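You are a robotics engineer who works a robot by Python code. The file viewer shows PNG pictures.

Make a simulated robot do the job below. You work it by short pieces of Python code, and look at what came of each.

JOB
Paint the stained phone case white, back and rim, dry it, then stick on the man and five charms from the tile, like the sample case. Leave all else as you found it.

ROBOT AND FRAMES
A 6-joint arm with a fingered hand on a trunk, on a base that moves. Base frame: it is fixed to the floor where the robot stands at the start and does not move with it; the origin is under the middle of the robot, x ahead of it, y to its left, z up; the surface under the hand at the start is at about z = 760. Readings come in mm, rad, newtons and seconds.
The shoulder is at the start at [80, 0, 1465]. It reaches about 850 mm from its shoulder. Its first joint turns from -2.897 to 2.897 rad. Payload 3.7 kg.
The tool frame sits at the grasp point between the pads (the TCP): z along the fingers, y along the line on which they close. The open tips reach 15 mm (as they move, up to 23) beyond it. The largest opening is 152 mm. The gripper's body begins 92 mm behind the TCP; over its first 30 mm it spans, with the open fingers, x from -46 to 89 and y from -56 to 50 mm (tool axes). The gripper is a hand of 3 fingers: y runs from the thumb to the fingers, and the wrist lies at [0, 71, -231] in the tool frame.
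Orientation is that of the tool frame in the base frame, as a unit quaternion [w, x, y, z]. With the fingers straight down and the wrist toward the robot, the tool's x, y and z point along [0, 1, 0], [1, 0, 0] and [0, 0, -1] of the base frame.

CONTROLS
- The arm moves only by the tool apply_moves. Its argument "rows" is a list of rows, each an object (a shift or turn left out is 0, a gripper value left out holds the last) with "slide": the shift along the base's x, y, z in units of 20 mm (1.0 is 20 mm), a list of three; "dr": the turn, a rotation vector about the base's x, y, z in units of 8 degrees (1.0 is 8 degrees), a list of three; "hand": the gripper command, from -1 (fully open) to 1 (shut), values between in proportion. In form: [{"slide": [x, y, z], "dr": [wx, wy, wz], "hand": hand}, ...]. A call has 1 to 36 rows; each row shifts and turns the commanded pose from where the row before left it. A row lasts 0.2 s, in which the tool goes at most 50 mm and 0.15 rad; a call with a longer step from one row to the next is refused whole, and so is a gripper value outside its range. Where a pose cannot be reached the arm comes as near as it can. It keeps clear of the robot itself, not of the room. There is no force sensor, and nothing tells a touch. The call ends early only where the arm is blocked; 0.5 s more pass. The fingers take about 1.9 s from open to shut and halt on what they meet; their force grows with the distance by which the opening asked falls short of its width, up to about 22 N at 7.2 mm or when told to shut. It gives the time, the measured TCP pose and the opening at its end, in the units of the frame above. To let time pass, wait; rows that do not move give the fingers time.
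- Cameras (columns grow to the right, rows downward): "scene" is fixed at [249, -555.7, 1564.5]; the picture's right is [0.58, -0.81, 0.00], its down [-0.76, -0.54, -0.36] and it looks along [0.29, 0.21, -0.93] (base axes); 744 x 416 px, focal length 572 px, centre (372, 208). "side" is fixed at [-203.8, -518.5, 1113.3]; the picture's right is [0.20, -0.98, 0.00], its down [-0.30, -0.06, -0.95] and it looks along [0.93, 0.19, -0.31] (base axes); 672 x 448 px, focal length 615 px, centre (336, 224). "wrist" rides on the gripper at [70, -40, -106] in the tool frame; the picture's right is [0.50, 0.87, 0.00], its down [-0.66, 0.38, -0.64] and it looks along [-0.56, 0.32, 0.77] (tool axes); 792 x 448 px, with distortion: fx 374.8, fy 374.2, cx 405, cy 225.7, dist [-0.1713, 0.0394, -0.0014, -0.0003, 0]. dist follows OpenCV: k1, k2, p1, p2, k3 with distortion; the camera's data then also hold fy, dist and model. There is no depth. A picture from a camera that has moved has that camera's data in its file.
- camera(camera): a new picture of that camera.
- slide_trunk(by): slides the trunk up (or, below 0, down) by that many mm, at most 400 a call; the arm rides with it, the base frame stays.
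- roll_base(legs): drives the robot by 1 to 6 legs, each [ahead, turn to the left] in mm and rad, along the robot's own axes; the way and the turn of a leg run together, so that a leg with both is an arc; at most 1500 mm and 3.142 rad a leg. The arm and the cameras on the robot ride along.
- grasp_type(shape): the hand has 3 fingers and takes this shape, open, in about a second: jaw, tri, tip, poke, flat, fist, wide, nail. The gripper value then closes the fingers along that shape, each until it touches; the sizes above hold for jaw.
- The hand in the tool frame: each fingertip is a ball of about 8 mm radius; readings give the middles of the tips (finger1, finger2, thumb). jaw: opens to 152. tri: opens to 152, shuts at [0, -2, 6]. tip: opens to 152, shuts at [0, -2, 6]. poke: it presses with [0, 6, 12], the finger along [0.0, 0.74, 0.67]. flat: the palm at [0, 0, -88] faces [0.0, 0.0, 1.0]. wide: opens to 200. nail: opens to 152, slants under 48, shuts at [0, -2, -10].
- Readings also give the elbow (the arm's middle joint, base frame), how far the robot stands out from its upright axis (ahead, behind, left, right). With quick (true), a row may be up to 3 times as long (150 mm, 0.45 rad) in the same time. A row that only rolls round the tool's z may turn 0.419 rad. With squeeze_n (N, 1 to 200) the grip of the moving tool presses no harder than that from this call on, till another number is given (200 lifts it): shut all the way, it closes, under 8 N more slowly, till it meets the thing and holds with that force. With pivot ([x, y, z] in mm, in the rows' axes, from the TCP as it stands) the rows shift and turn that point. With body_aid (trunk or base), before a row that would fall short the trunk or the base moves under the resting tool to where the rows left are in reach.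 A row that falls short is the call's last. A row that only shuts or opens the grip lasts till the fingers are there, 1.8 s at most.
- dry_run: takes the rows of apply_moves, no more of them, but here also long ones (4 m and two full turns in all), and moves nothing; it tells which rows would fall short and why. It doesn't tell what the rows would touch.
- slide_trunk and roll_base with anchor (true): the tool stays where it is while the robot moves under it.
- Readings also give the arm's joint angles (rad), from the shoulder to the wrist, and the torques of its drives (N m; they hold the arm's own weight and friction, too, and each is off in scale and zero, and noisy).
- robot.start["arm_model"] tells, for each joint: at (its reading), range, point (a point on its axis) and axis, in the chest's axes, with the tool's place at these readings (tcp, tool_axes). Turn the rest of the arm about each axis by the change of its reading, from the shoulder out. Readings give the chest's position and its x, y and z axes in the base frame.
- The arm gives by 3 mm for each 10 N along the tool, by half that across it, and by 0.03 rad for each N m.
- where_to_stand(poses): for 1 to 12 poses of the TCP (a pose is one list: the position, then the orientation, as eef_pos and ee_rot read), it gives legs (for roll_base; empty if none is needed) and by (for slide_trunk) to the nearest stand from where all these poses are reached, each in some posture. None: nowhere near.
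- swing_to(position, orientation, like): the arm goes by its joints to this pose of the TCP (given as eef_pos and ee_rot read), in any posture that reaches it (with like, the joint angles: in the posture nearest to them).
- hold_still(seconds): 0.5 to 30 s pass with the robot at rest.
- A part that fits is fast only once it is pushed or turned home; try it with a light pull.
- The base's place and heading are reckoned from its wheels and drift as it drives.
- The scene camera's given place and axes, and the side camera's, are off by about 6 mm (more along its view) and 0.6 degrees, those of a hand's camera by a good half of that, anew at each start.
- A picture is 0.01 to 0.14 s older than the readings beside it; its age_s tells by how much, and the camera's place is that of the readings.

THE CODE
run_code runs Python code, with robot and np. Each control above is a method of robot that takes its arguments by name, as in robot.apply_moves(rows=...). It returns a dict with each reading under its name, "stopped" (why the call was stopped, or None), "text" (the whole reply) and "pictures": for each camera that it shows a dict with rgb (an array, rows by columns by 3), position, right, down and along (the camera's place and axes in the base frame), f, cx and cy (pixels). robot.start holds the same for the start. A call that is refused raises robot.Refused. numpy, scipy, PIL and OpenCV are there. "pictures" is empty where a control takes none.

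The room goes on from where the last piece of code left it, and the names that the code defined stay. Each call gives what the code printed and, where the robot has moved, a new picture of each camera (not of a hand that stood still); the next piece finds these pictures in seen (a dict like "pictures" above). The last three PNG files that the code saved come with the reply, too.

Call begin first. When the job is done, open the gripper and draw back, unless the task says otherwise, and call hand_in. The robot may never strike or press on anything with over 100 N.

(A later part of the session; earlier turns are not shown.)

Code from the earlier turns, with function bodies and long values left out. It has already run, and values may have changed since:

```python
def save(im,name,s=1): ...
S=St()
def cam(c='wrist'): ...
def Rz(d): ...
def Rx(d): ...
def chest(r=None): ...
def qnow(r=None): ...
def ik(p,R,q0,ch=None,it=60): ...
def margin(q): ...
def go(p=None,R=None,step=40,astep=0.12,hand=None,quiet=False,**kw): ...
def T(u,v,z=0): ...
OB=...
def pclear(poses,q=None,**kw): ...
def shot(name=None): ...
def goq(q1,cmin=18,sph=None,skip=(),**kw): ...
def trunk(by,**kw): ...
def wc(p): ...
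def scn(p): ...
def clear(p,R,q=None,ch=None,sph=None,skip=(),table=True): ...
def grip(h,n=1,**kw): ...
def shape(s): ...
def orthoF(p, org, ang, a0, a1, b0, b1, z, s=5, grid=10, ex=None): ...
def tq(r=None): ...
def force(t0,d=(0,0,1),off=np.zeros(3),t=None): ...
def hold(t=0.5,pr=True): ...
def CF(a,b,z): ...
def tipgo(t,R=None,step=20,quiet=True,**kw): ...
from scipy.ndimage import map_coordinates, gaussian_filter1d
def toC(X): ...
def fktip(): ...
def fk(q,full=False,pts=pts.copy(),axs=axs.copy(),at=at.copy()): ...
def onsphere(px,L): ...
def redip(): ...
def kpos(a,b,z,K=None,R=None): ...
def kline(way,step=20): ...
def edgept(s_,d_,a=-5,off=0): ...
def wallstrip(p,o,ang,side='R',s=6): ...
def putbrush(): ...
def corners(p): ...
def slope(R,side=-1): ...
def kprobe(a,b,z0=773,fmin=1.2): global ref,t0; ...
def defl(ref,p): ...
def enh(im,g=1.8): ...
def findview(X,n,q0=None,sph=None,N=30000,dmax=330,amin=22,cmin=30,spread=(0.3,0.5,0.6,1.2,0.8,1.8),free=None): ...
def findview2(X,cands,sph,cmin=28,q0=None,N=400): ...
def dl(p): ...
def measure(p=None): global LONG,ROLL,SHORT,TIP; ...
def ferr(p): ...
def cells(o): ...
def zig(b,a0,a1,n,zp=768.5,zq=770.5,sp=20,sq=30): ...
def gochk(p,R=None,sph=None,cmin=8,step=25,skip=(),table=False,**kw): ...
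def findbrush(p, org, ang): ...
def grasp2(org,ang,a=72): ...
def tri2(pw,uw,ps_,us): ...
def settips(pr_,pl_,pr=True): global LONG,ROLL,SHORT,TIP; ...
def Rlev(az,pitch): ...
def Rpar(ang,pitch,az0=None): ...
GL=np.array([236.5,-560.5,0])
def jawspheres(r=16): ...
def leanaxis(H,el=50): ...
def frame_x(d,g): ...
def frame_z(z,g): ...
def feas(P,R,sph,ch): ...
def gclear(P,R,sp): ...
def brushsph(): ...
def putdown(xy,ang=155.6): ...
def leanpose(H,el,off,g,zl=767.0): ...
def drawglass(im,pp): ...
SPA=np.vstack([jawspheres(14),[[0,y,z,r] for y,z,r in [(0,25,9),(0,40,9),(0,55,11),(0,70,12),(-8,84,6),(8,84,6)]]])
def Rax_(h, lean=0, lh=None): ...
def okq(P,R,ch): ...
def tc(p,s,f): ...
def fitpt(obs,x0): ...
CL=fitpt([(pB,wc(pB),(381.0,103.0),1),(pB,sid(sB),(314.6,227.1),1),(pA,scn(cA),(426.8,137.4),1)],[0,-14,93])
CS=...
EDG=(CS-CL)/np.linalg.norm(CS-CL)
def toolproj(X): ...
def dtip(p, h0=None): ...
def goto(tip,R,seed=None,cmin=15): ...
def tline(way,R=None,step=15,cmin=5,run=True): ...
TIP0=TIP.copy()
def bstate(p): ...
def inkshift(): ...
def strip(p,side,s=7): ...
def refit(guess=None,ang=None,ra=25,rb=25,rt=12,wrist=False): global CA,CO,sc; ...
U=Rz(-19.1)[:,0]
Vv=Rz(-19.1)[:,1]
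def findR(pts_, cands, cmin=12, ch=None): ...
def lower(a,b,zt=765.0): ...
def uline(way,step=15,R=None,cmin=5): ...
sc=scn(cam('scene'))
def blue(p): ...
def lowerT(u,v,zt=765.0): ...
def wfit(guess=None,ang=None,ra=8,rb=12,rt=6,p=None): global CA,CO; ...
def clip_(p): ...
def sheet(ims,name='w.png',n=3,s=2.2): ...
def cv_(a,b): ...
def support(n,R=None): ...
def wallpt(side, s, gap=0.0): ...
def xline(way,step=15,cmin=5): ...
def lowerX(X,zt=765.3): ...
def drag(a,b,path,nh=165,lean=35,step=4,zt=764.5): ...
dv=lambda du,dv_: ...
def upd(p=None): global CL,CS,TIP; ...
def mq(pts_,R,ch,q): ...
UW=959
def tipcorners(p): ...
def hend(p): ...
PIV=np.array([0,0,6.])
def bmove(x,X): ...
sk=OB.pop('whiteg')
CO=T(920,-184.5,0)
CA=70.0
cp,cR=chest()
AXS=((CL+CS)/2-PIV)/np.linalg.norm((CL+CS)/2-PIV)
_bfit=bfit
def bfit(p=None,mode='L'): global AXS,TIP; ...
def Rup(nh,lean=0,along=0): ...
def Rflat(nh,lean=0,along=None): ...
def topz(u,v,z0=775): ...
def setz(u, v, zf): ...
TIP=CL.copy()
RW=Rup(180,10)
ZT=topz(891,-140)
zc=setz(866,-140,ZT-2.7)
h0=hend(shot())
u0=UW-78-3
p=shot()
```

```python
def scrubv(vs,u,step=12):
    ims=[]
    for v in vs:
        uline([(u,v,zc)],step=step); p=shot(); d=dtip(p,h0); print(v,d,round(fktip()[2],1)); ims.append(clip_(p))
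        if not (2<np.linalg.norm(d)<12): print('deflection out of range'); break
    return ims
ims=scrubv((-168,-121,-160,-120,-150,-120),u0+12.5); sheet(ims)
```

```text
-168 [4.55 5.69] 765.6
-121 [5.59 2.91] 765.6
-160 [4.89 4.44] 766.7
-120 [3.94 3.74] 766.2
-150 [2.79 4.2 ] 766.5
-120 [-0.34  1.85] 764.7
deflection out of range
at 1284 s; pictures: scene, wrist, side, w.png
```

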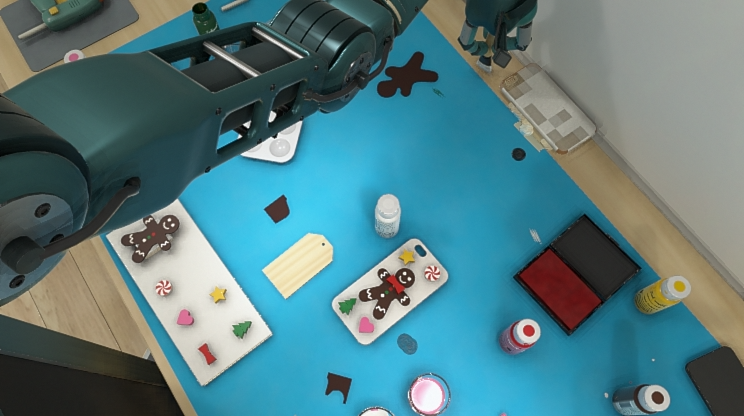

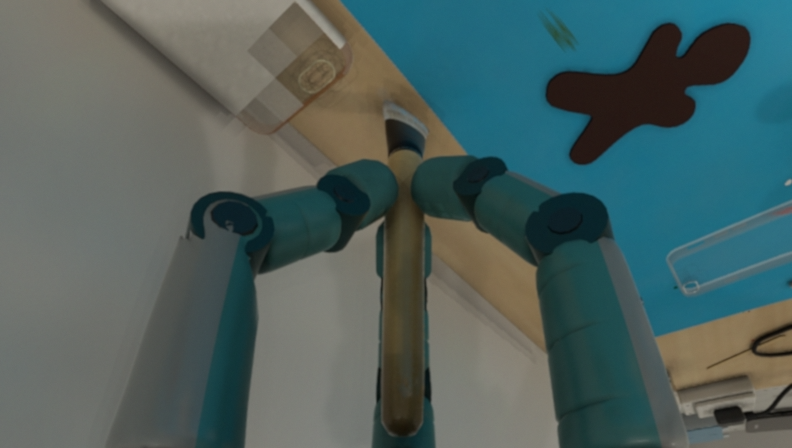

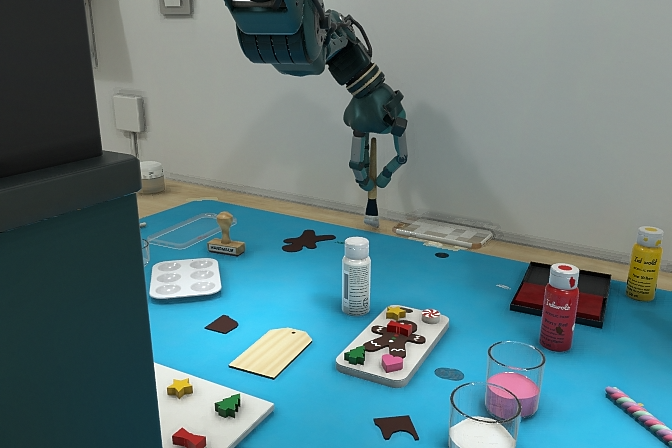

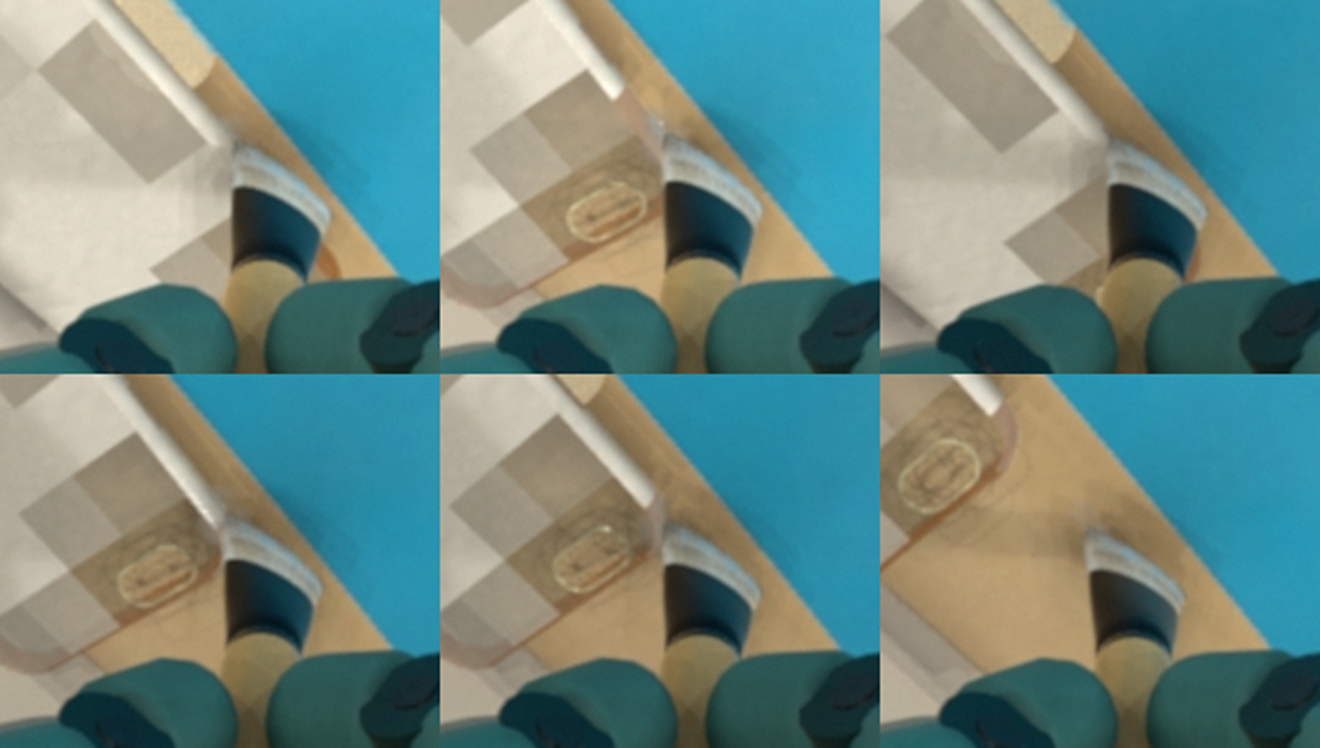

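```python
uline([(864,-120,zc),(835,-150,800)],step=12); bfit()
def rightend(u0_,u1_,vg,p=None):
    p=scn(cam('scene')) if p is None else p; s=4
    im=orthoF(p,T(0,vg,0),-19.1,u0_,u1_,-22,22,769,s,0).astype(float).mean(0); f=np.abs(im[:,0]-im[:,2])/(im[:,0]+im[:,2]+10)
    g=gaussian_filter1d(f,3,order=1); return vg+22-np.argmax(g)/s
vR=rightend(897,925,-298); print(vR)
save(orthoF(scn(cam('scene')),T(900,-220,0),-19.1,-70,80,-130,130,769,4),'o.png')
```

```text
brush tilt,roll,slide [-0.27  0.38  9.21  0.74 -0.22 -0.4 ] res 0.6 CL [ -0.47 -12.23  92.71] CS [-0.42 15.81 85.25]
-300.5
at 1286 s; pictures: scene, wrist, side, o.png
```

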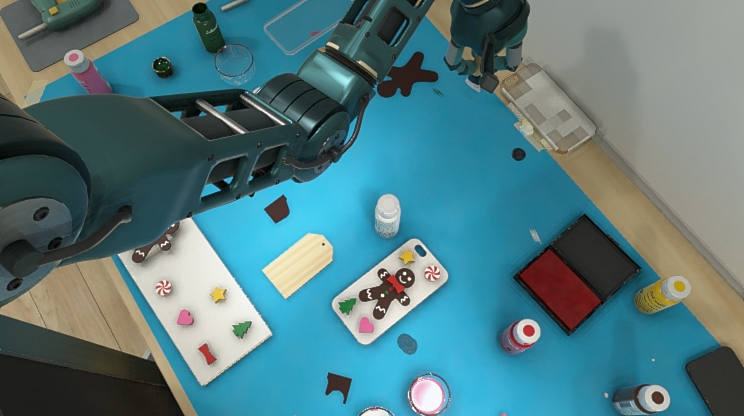

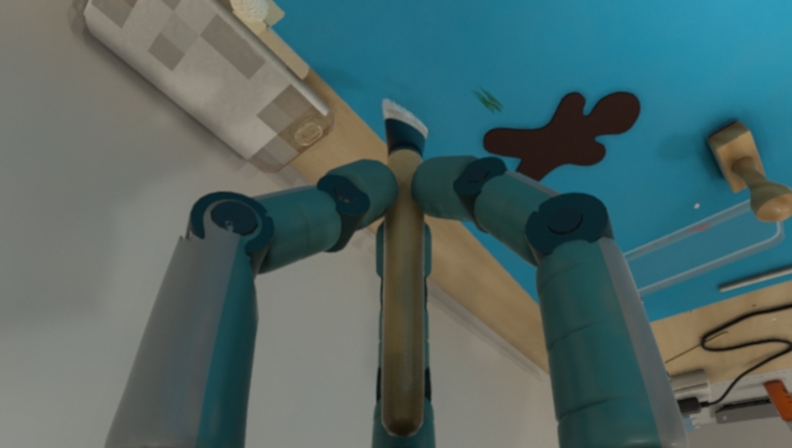

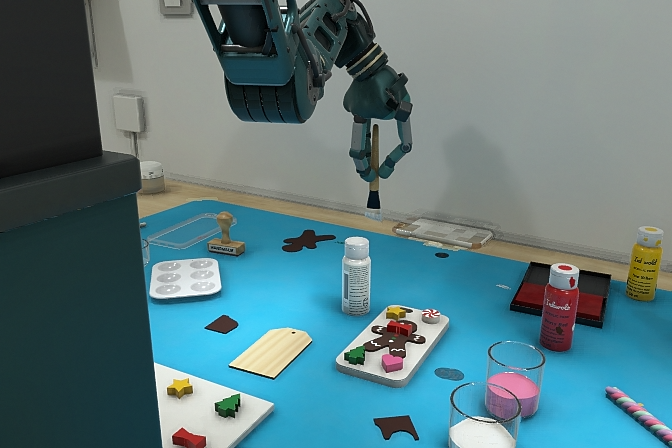

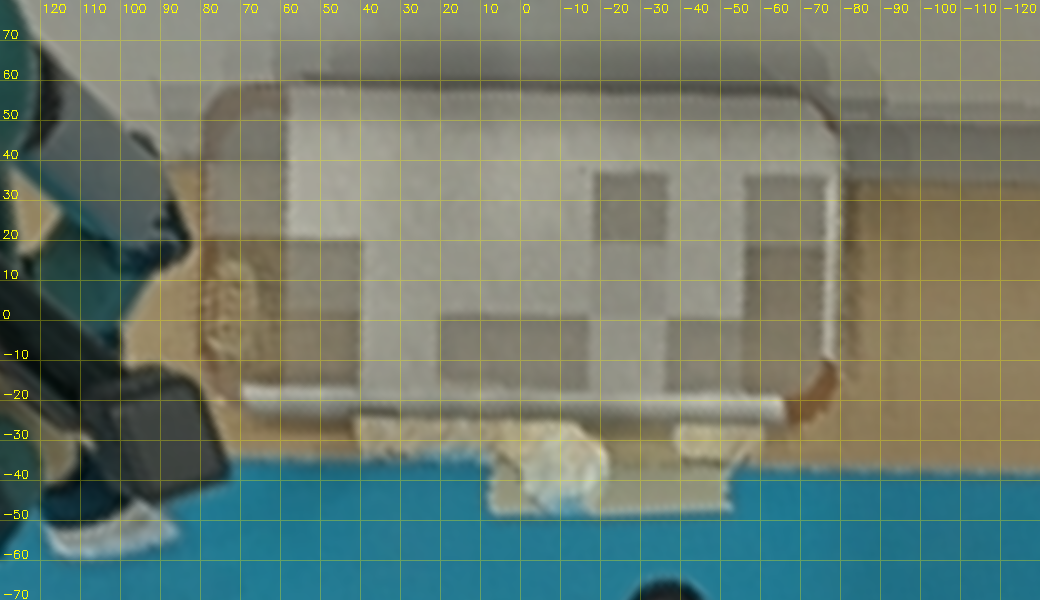

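```python
def corner(uc,vc,ang=25,n=3,pen=12,probe=None,lean=8,s0=10,s1=-12):
    global TIP,zc,h0,ZT
    TIP=(CL+CS)/2; R=Rup(160.9+ang,lean,12)
    nn=np.array([-np.cos(np.radians(ang)),-np.sin(np.radians(ang))]); tt=np.array([nn[1],-nn[0]]); c=np.array([uc,vc])+13.5*nn
    if probe is not None:
        goto(T(*probe,790),R); ZT=topz(*probe); zc=setz(*(c+12*nn+s0*tt),ZT-2.8); h0=hend(shot())
    ims=[]
    for k in range(n):
        uline([(*(c+5*nn+s0*tt),zc)],step=12); uline([(*(c-pen*nn+s0*tt),zc)],step=6)
        uline([(*(c-pen*nn+s1*tt),zc)],step=8); p=shot(); d=dtip(p,h0); print(d,round(fktip()[2],1)); ims.append(clip_(p))
        uline([(*(c+5*nn+s1*tt),zc)],step=12)
        if not (2<np.linalg.norm(d)<12): print('deflection out of range'); break
    uline([(*(c+8*nn+25*tt),zc+1)],step=12); ims.append(clip_(shot())); sheet(ims)
corner(890.5,-288,probe=(897,-262))
```

```text
top: cmd 769.6 fk 768.4 F 1.27
z cmd 767.9 fk 764.8
[1.97 0.03] 764.8
deflection out of range
at 1304 s; pictures: scene, wrist, side, w.png
```

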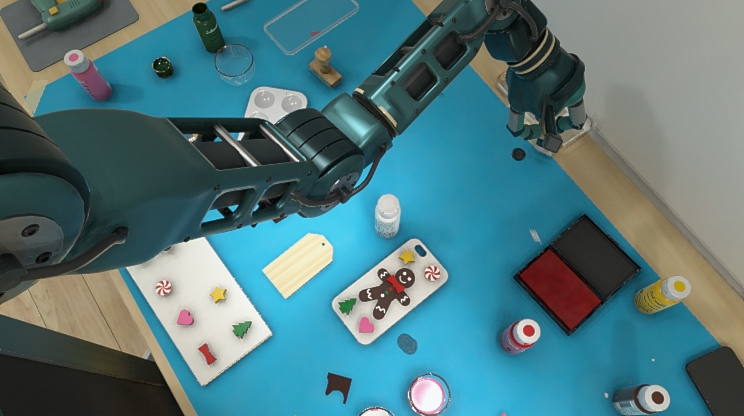

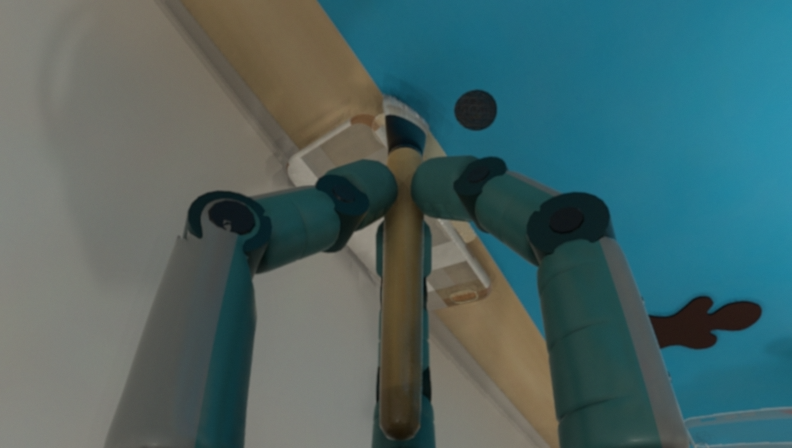

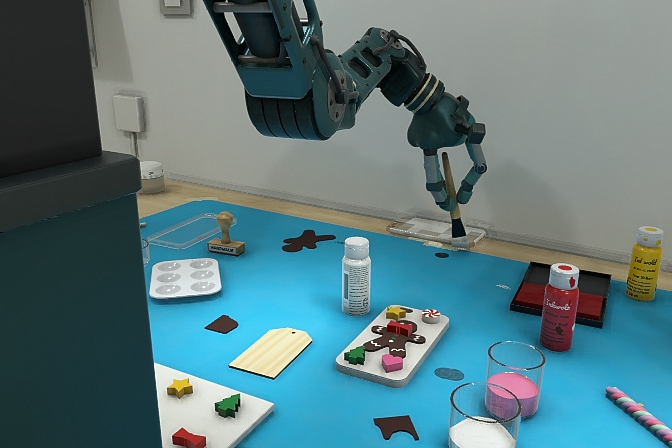

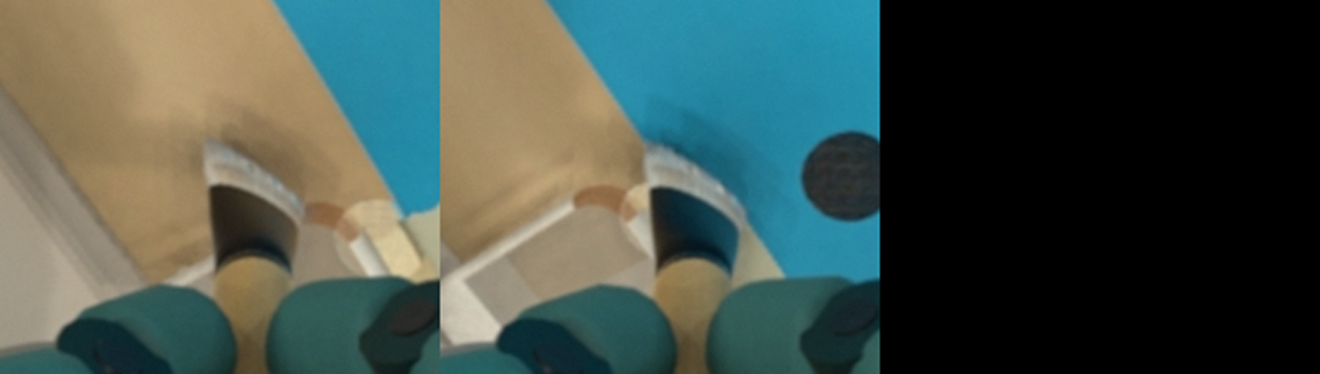

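```python
def endfit(vg,ua=897,ub=925):
    # right end of the seated case, from the wrist picture
    p=wc(shot()); s=4
    im=orthoF(p,T(0,vg,0),-19.1,ua,ub,-18,18,769,s,0).astype(float).mean(0); f=np.abs(im[:,0]-im[:,2])/(im[:,0]+im[:,2]+10)
    g=gaussian_filter1d(f,3,order=1); v=vg+18-np.argmax(g)/s
    save(enh(orthoF(p,T((ua+ub)/2,v,0),-19.1,-50,50,-50,50,769,5),1.3),'o.png'); print('right end',v); return v
def corner(uc,vc,ang=14,n=3,pen=12,probe=None,lean=8,s0=12,s1=-9):
    global TIP,zc,h0,ZT
    TIP=(CL+CS)/2; R=Rup(160.9+ang,lean,12)
    nn=np.array([-np.cos(np.radians(ang)),-np.sin(np.radians(ang))]); tt=np.array([nn[1],-nn[0]]); c=np.array([uc,vc])+13.5*nn; uu=np.array([1.,0])
    if probe is not None:
        xline([np.r_[(S.p+S.R@TIP)[:2],786]],step=10); goto(T(*probe,790),R); ZT=topz(*probe); zc=setz(*(c+12*nn+s0*tt),ZT-2.5); h0=hend(shot())
    ims=[]
    for k in range(n):
        uline([(*(c+5*nn+(s0+3)*tt),zc)],step=12); uline([(*(c+pen*uu+s0*tt),zc)],step=6)
        uline([(*(c+pen*uu+s1*tt),zc)],step=8); p=shot(); d=dtip(p,h0); print(d,round(fktip()[2],1)); ims.append(clip_(p))
        uline([(*(c+5*nn+s1*tt),zc)],step=12)
        if not (3<np.linalg.norm(d)<12): print('deflection out of range'); break
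    uline([(*(c+8*nn+25*tt),zc+1)],step=12); ims.append(clip_(shot())); sheet(ims)
vR=endfit(-287)
```

```text
right end -289.5
at 1304 s; pictures: o.png
```

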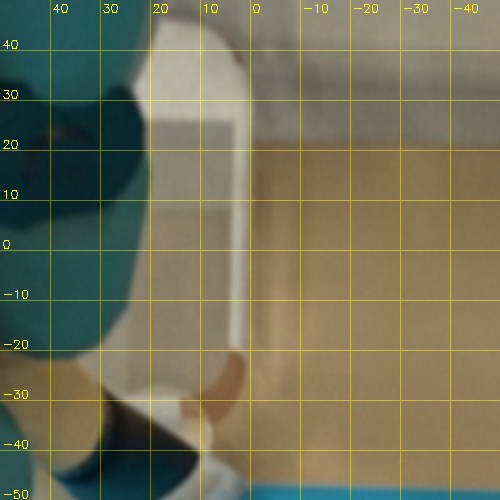

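```python
corner(890,-278.5,probe=(897,-255),n=4); vR=endfit(-288)
```

```text
top: cmd 769.6 fk 769.4 F 0.97
z cmd 769.5 fk 766.8
[5.07 3.24] 768.5
[4.93 1.48] 768.1
[2.05 0.79] 767.5
deflection out of range
right end -283.75
at 1330 s; pictures: scene, wrist, side, w.png, o.png
```

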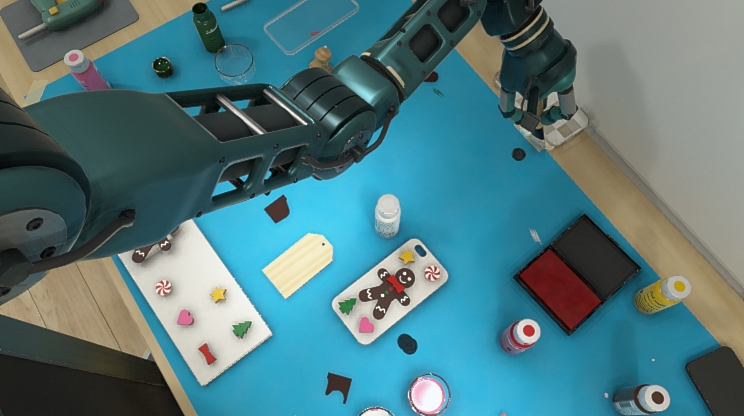

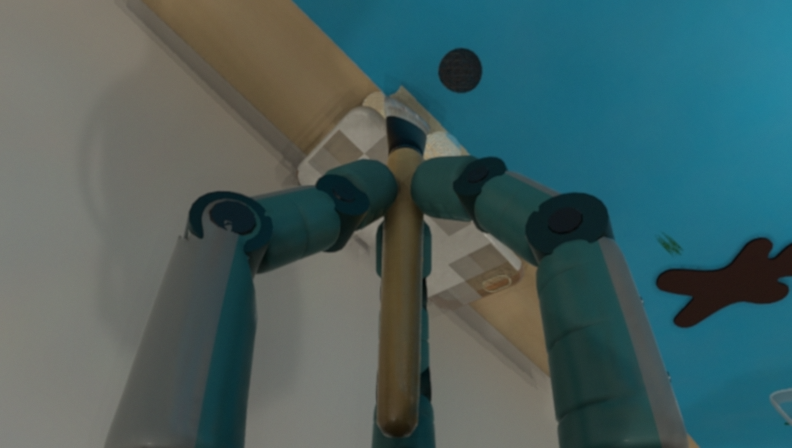

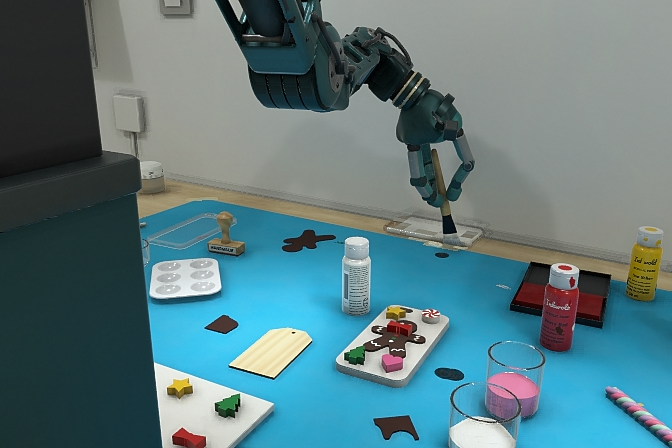

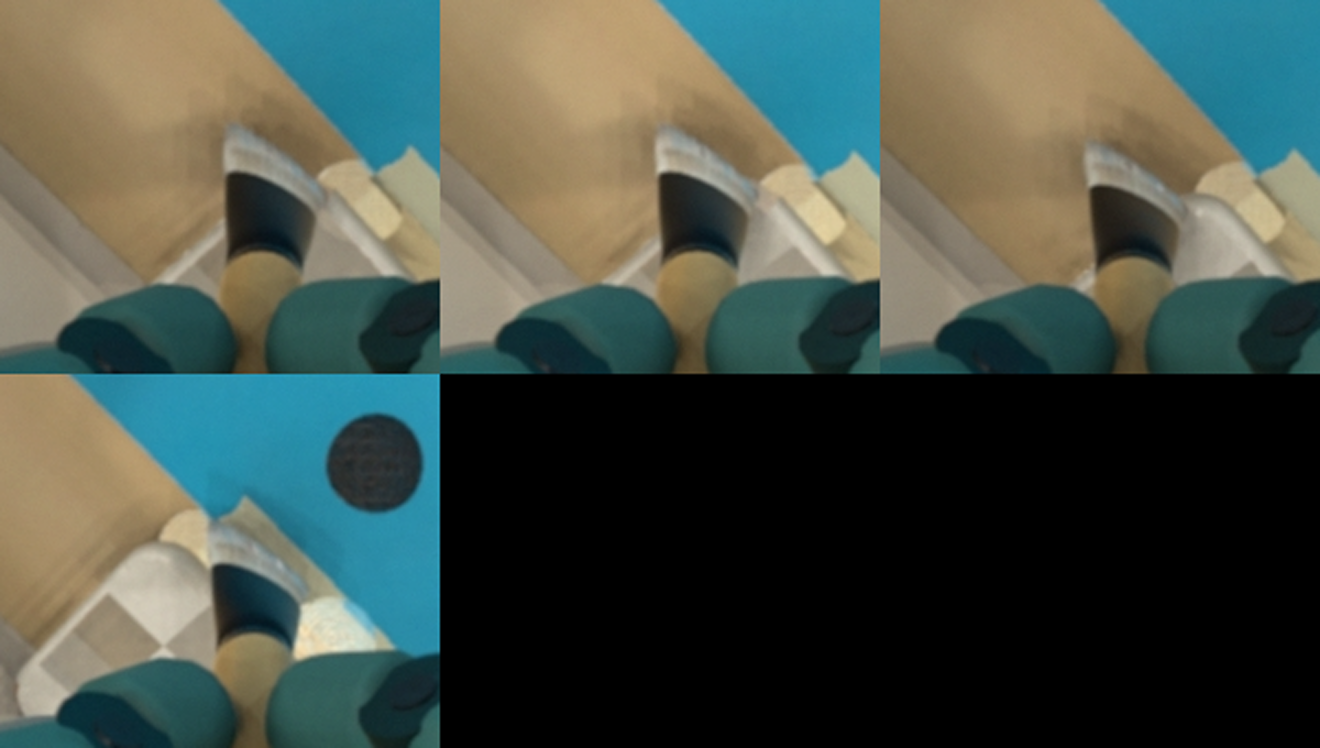

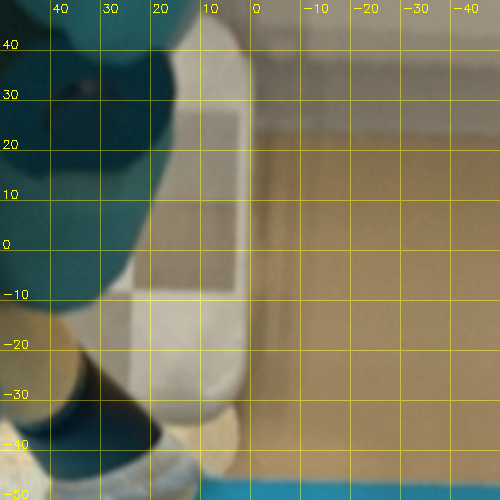

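```python
xline([np.r_[(S.p+S.R@TIP)[:2],788]],step=10); uline([(835,-230,800)],step=20); bfit(mode='C')
CO=T(919,-283+79,0); CA=70.0
def press(a,b,nh=175,lean=35,dep=6.0):
    global zc,h0,TIP
    TIP=(CL+CS)/2; R=Rflat(nh,lean); lh=Rz(nh)[:,0]*np.sign(lean); X0=CF(a,b,0)+4*lh
    rs=findR([X0+[0,0,792],X0+[0,0,765]],[(0,R)],cmin=8); assert rs,'unreachable'
    goto(X0+[0,0,792],R,seed=rs[0][2]); h0=hend(shot())
    xline([X0+[0,0,776]]); zc=776-fktip()[2]+770.3-dep; xline([X0+[0,0,zc]],step=4); print('press',dtip(shot(),h0))
def slide(du,dv_,step=2.5,fit=True,da=0):
    X=S.p+S.R@TIP; d_=du*U+dv_*Vv; xline([X+d_],step=step); p=shot()
    if fit: wfit(CO+0.6*d_,CA+da,ra=14,rb=14,rt=12,p=p)
    dt=dtip(p,h0); print('   tip on case',toC(fktip()+S.R@np.r_[dt,0])[:2],'defl',dt); return p
def lift(away=(0,0)):
    X=S.p+S.R@TIP; lh=-S.R[:,2]*[1,1,0]; xline([X+[0,0,10],X+[0,0,35]+25*lh+away[0]*U+away[1]*Vv],step=10)
press(50,14); p=slide(-25,-5,da=10)
```

```text
brush tilt,roll,slide [ 3.44  2.57  9.54  1.46 -1.03 -4.01] res 14.5 CL [  2.1  -21.48  92.42] CS [ 1.75  6.99 86.8 ]
Traceback (most recent call last):
  File "code199", line 1, in <module>
    xline([np.r_[(S.p+S.R@TIP)[:2],788]],step=10); uline([(835,-230,800)],step=20); bfit(mode='C')
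                                                                                    ~~~~^^^^^^^^^^
  File "code193", line 5, in bfit
    x=_bfit(shot() if p is None else p); AXS=(TIP-PIV)/np.linalg.norm(TIP-PIV)
  File "code188", line 27, in bfit
    assert np.abs(r.fun).max()<3; CL,CS=a,b; TIP=(a+b)/2; EDG=(b-a)/np.linalg.norm(b-a); HR=hend(p)
           ^^^^^^^^^^^^^^^^^^^^^
AssertionError
at 1332 s; pictures: scene, wrist, side
```

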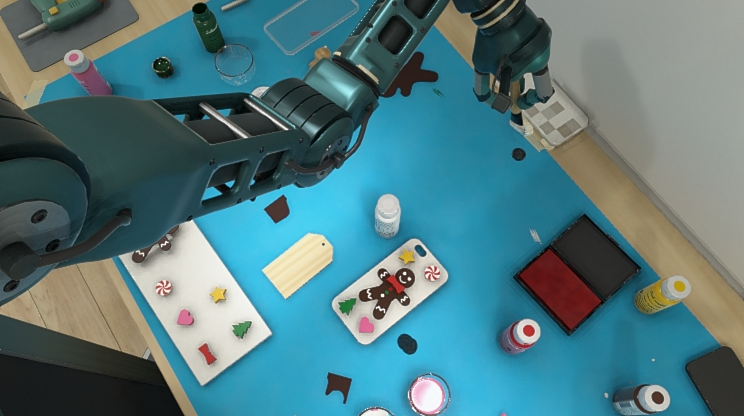

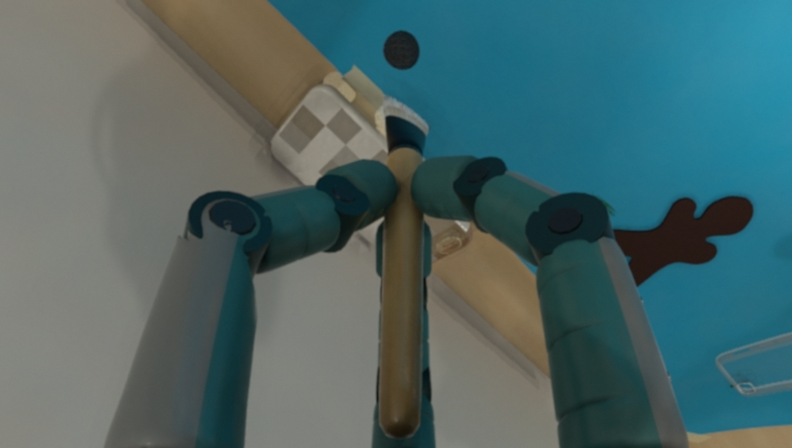

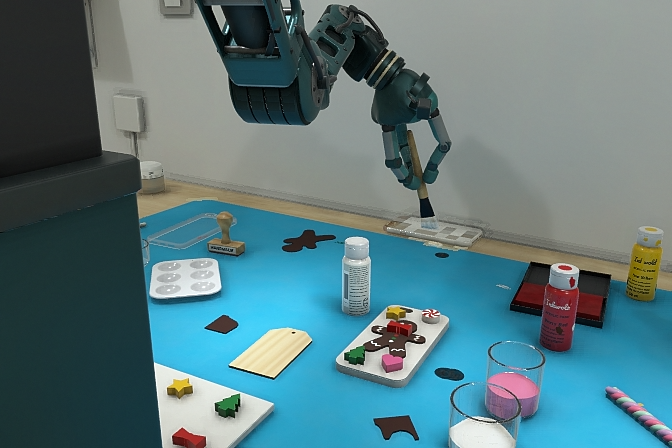

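```python
def meas_(mode='C'):
    X=S.p+S.R@TIP
    if X[2]<798: xline([np.r_[X[:2],800]],step=12)
    uline([(775,-190,802)],step=25); return bfit(mode=mode)
meas_()
CO=T(919,-283+79,0); CA=70.0
def press(a,b,nh=175,lean=35,dep=6.0):
    global zc,h0,TIP
    TIP=(CL+CS)/2; R=Rflat(nh,lean); lh=Rz(nh)[:,0]*np.sign(lean); X0=CF(a,b,0)+4*lh
    rs=findR([X0+[0,0,792],X0+[0,0,765]],[(0,R)],cmin=8); assert rs,'unreachable'
    goto(X0+[0,0,792],R,seed=rs[0][2]); h0=hend(shot())
    xline([X0+[0,0,776]]); zc=776-fktip()[2]+770.3-dep; xline([X0+[0,0,zc]],step=4); print('press',dtip(shot(),h0))
def slide(du,dv_,step=2.5,fit=True,da=0):
    X=S.p+S.R@TIP; d_=du*U+dv_*Vv; xline([X+d_],step=step); p=shot()
    if fit: wfit(CO+0.6*d_,CA+da,ra=14,rb=14,rt=12,p=p)
    dt=dtip(p,h0); print('   tip on case',toC(fktip()+S.R@np.r_[dt,0])[:2],'defl',dt); return p
def lift(away=(0,0)):
    X=S.p+S.R@TIP; lh=-S.R[:,2]*[1,1,0]; xline([X+[0,0,10],X+[0,0,35]+25*lh+away[0]*U+away[1]*Vv],step=10)
press(50,14); p=slide(-25,-5,da=10)
```

```text
brush tilt,roll,slide [ 0.27  2.12  9.19  1.16 -0.32 -0.6 ] res 0.9 CL [  2.07 -13.25  92.98] CS [ 1.91 14.86 85.78]
press [-1.17 -2.01]
case uv [ 907.34 -205.9 ] 69.5
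   tip on case [46.03 26.22] defl [-7.29 -1.27]
at 1340 s; pictures: scene, wrist, side
```

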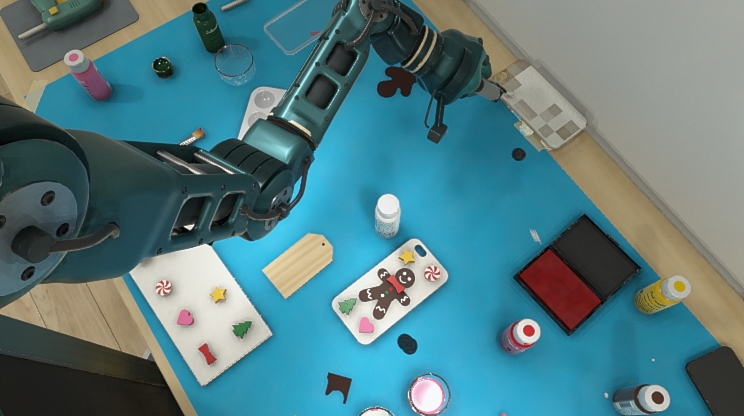

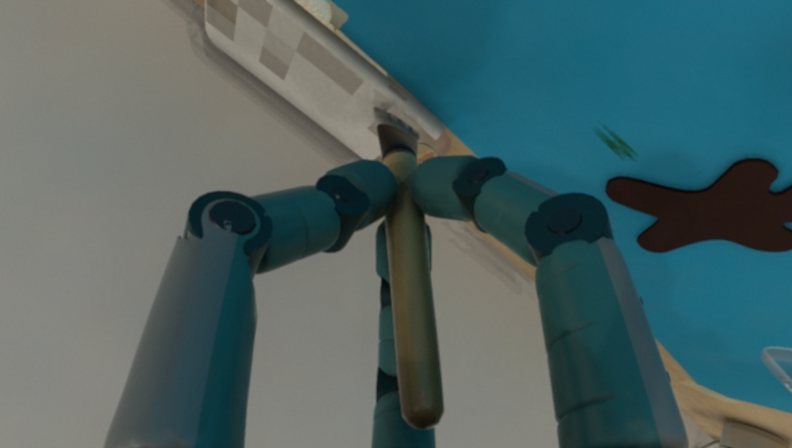

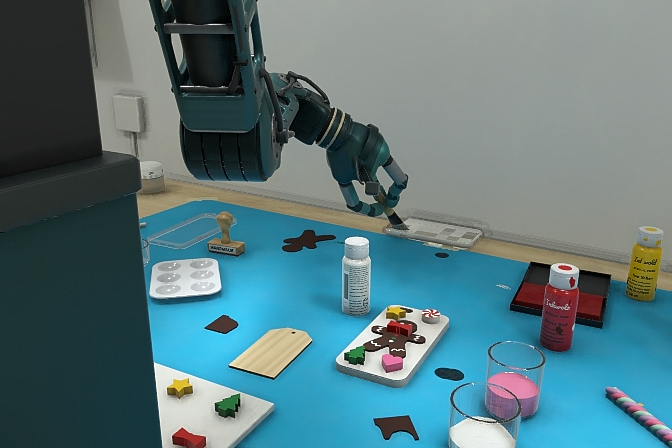

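```python
lift(away=(-50,0)); p=wc(shot()); sc=scn(cam('scene'))
save(np.vstack([enh(orthoF(p,T(900,-200,0),-19.1,-60,70,-130,130,769,4),1.3),orthoF(sc,T(900,-200,0),-19.1,-60,70,-130,130,769,4)]),'o.png')
s=cam('side'); save(s['rgb'][205:265,370:510],'s.png',7)
```

```text
at 1343 s; pictures: scene, wrist, side, o.png, s.png
```

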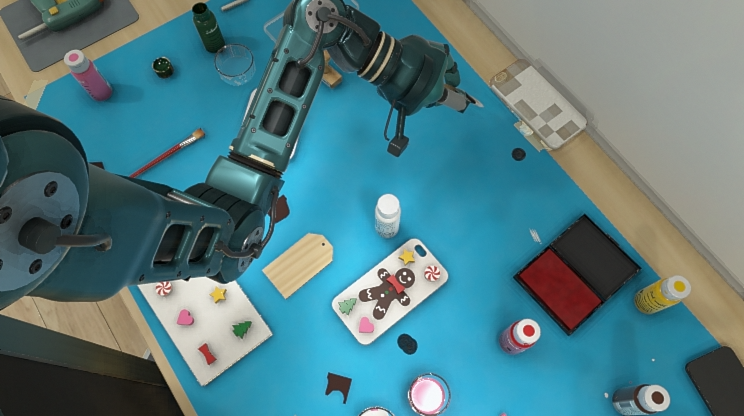

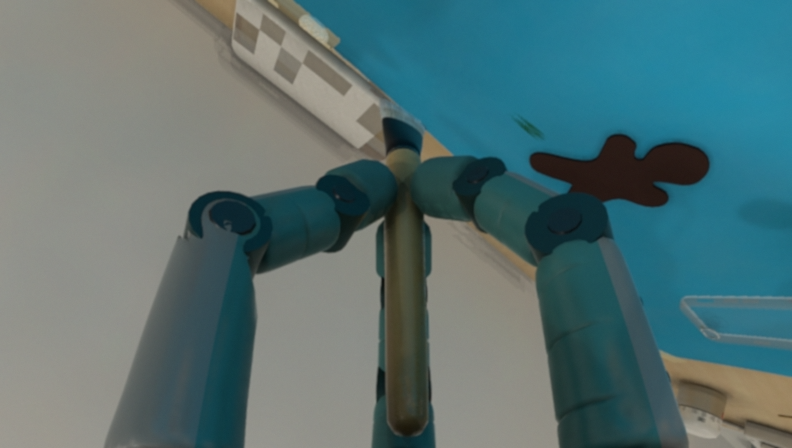

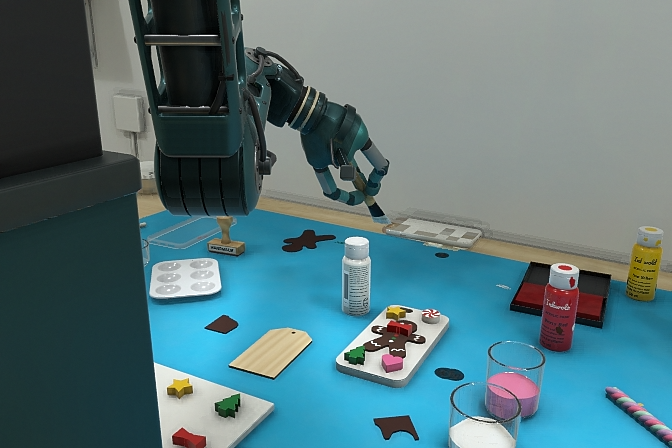

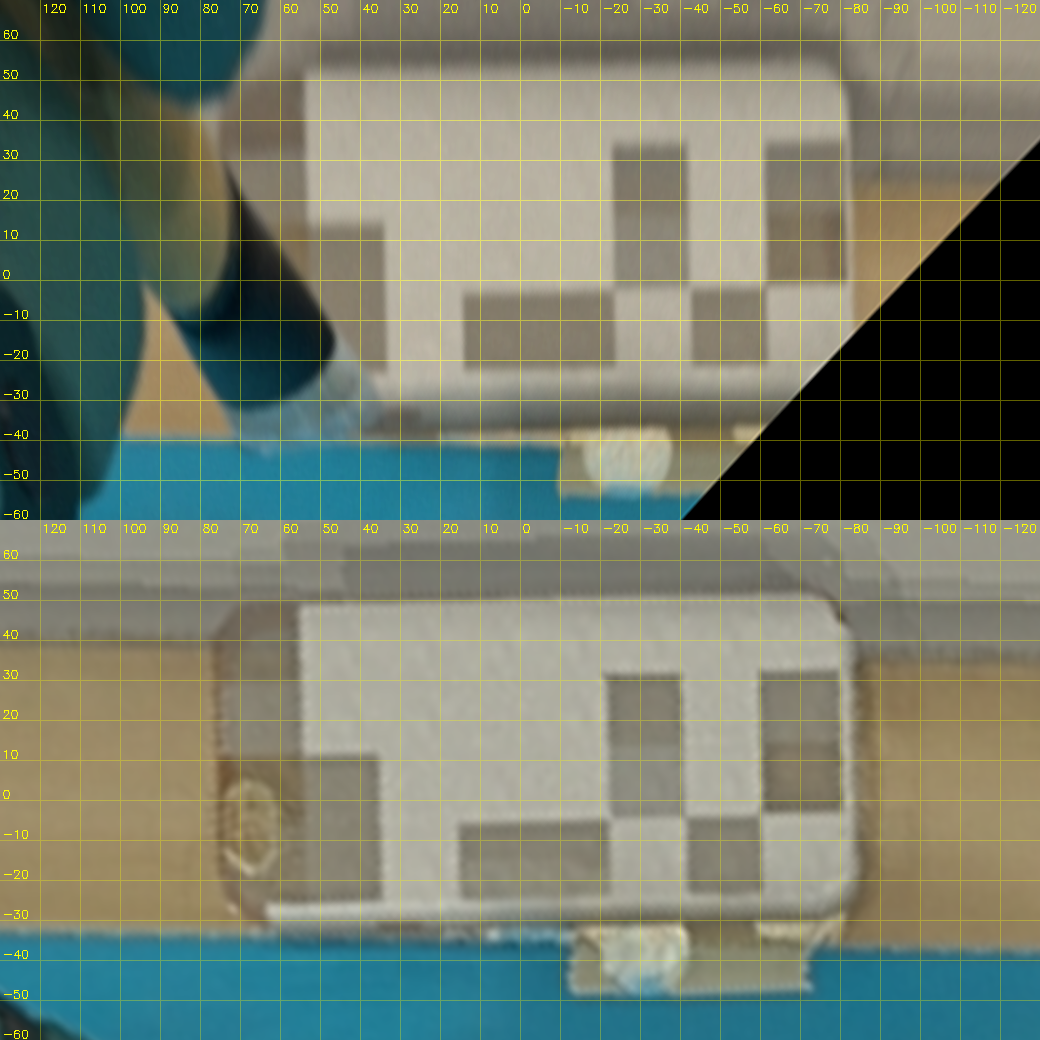

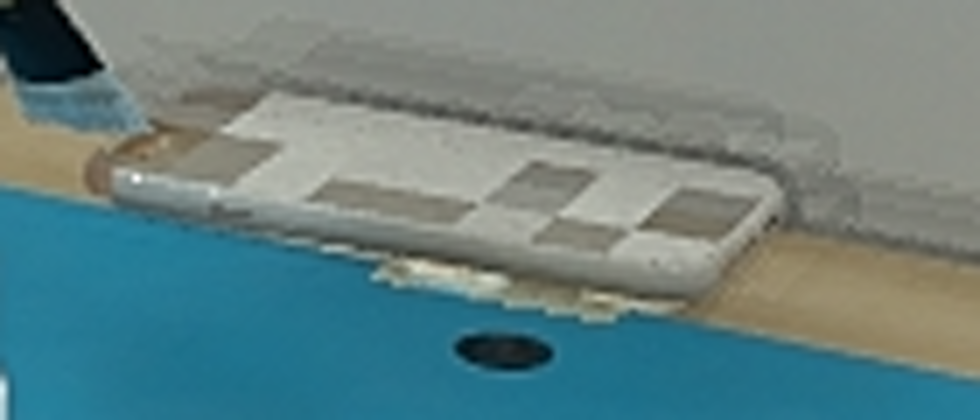

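```python
meas_()
cp,cR=chest(); sk=OB.pop('whiteg')
def parkpose(H,el,off,g,zl=768.5):
    h=Rz(H)[:,0]; d=h*np.cos(np.radians(el))+np.array([0,0,np.sin(np.radians(el))])
    ey=EDG-AXS*(EDG@AXS); ey/=np.linalg.norm(ey); B=np.stack([np.cross(ey,AXS),ey,AXS],1); R=frame_z(-d,g)@B.T
    zlow=min((R@(CL-TIP))[2],(R@(CS-TIP))[2]); return GL+off*h+[0,0,zl-zlow],R,d
for dz in (110,160):
    for H in range(-180,180,20):
        for g in (0,180):
            Tc,R,d=parkpose(H,55,-13,g); r=findR([Tc+115*d,Tc],[(0,R)],cmin=14,ch=(cp+[0,0,dz],cR))
            if r: print(dz,H,g,r[0][1],r[0][2],round(margin(r[0][2]),2))
OB['whiteg']=sk
```

```text
brush tilt,roll,slide [ 2.48 -1.62  0.31  0.08 -1.25 -3.68] res 10.7 CL [ -6.39 -19.36  91.27] CS [-1.76  8.65 85.28]
Traceback (most recent call last):
  File "code202", line 1, in <module>
    meas_()
    ~~~~~^^
  File "code200", line 4, in meas_
    uline([(775,-190,802)],step=25); return bfit(mode=mode)
                                            ~~~~^^^^^^^^^^^
  File "code193", line 5, in bfit
    x=_bfit(shot() if p is None else p); AXS=(TIP-PIV)/np.linalg.norm(TIP-PIV)
  File "code188", line 27, in bfit
    assert np.abs(r.fun).max()<3; CL,CS=a,b; TIP=(a+b)/2; EDG=(b-a)/np.linalg.norm(b-a); HR=hend(p)
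           ^^^^^^^^^^^^^^^^^^^^^
AssertionError
at 1344 s; pictures: scene, wrist, side
```

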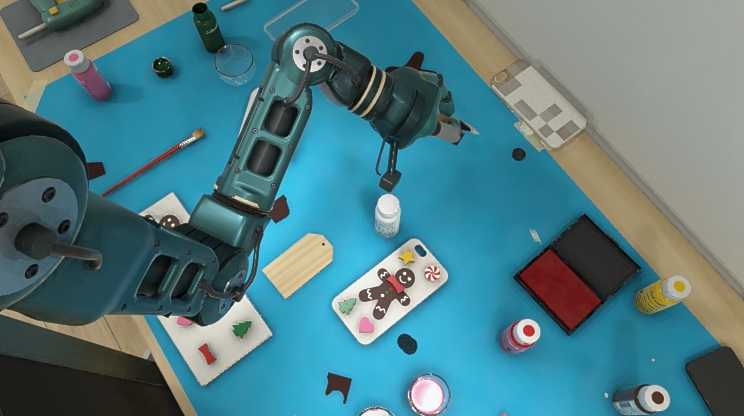

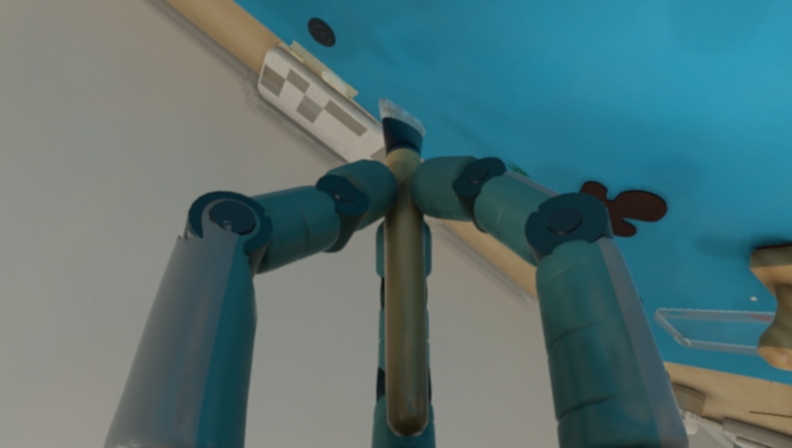

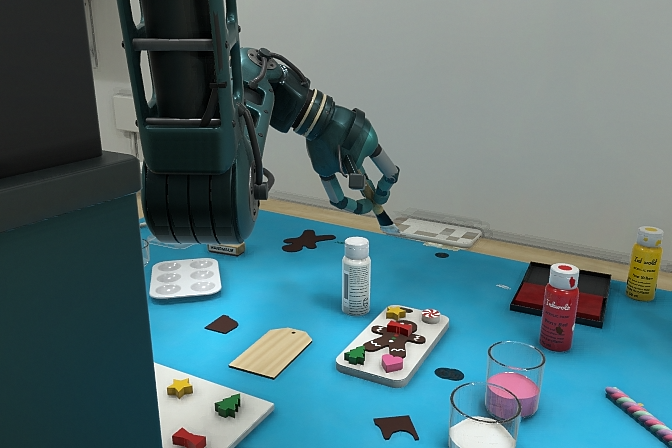

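```python
import inspect
print(S.p, S.last.keys())
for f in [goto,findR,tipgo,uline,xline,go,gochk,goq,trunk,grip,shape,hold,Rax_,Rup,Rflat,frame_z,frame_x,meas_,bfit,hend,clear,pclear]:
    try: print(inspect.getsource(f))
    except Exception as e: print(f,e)
print(OB)
```

```text
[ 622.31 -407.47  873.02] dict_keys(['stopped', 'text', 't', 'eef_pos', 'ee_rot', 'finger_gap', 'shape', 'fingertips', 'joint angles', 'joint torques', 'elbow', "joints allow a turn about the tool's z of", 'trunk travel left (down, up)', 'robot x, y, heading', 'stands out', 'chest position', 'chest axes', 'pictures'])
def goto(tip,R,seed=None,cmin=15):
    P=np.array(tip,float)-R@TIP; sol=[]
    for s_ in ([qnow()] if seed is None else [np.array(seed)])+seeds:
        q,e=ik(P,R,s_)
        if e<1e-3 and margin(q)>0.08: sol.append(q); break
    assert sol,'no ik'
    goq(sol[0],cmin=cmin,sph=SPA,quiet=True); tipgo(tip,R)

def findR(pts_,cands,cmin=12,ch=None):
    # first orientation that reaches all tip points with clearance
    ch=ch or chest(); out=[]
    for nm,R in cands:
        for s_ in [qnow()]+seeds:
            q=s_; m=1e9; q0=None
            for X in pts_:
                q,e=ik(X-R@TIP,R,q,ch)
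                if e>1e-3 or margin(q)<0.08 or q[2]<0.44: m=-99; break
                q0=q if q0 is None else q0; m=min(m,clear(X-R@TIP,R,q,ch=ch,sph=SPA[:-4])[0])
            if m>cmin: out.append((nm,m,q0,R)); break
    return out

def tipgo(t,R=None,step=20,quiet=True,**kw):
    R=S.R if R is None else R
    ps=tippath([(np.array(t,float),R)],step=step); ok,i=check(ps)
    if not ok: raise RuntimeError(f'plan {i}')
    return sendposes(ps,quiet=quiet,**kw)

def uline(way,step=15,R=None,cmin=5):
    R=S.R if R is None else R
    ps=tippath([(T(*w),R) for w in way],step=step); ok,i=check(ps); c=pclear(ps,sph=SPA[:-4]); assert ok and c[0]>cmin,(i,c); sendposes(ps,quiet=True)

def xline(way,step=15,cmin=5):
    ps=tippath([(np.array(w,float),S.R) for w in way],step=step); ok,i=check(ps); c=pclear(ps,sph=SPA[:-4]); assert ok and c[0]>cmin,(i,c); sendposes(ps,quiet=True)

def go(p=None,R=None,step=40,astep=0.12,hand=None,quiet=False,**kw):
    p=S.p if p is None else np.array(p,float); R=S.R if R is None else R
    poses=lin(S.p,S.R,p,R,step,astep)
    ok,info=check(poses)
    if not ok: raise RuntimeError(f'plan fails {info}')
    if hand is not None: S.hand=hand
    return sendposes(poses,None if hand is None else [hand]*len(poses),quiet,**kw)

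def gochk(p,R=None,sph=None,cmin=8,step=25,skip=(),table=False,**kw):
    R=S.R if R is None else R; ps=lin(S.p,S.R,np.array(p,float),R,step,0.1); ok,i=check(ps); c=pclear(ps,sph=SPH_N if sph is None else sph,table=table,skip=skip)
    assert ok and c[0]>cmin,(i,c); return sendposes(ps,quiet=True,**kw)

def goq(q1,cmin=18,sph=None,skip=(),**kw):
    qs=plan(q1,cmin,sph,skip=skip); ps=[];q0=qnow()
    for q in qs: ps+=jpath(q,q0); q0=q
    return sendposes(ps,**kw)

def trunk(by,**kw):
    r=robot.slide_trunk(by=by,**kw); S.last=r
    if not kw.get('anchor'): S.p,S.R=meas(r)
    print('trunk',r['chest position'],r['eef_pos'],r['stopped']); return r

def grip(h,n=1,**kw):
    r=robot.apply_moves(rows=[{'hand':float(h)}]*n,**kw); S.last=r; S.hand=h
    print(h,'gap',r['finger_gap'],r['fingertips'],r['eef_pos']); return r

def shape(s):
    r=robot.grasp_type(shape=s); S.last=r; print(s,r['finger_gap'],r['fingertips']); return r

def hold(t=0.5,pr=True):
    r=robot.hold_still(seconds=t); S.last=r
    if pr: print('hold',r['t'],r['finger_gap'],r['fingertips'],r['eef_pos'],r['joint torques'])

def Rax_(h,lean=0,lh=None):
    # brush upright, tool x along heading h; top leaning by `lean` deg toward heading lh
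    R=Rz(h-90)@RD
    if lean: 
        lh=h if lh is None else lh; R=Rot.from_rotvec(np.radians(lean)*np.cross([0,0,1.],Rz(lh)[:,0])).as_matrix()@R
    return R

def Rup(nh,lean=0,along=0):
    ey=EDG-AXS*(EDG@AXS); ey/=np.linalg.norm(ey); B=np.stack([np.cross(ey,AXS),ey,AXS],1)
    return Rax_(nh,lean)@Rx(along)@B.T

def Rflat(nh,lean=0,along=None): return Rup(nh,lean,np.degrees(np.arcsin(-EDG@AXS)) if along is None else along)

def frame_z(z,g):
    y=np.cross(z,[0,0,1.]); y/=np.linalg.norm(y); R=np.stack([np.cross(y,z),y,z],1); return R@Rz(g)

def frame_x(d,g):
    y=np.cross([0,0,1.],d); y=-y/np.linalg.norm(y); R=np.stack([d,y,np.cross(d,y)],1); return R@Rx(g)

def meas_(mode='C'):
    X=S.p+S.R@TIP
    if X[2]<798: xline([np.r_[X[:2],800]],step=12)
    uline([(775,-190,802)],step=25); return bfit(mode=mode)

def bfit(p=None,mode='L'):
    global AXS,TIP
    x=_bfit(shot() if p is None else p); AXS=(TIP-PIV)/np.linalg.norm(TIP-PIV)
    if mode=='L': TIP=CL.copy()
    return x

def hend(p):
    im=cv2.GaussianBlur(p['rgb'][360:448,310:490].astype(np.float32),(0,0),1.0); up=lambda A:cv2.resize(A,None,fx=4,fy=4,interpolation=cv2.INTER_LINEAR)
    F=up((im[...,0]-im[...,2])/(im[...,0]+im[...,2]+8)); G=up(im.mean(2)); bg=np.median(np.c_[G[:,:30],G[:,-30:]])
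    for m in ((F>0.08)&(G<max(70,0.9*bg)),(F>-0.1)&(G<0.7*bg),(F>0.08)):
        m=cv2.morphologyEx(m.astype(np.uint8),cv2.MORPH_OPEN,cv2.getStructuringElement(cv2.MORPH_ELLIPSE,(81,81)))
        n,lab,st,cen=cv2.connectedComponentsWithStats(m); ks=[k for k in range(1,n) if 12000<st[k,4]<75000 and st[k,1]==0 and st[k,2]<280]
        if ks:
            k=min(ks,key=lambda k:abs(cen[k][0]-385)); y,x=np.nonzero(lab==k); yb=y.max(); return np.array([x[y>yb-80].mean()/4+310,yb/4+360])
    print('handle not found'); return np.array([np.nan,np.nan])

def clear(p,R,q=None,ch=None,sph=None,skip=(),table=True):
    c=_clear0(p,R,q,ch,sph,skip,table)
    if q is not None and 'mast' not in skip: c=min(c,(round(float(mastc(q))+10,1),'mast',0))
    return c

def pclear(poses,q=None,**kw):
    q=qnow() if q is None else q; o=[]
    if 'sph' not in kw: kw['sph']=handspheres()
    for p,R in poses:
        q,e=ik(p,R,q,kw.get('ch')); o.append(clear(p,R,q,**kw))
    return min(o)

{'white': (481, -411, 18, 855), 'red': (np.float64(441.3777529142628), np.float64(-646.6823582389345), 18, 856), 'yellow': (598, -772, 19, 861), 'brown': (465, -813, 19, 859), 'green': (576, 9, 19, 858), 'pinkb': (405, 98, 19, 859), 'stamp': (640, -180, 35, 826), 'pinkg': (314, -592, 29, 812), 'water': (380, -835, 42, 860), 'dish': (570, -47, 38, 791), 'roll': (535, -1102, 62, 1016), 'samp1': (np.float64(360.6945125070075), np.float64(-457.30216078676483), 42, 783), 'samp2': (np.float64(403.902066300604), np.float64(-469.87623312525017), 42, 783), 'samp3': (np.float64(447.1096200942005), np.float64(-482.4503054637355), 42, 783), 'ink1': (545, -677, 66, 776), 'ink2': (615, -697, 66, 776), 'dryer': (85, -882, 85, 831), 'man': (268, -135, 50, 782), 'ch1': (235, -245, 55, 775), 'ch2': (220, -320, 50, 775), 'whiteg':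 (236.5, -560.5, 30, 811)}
at 1344 s; pictures: none, as the robot has not moved
```

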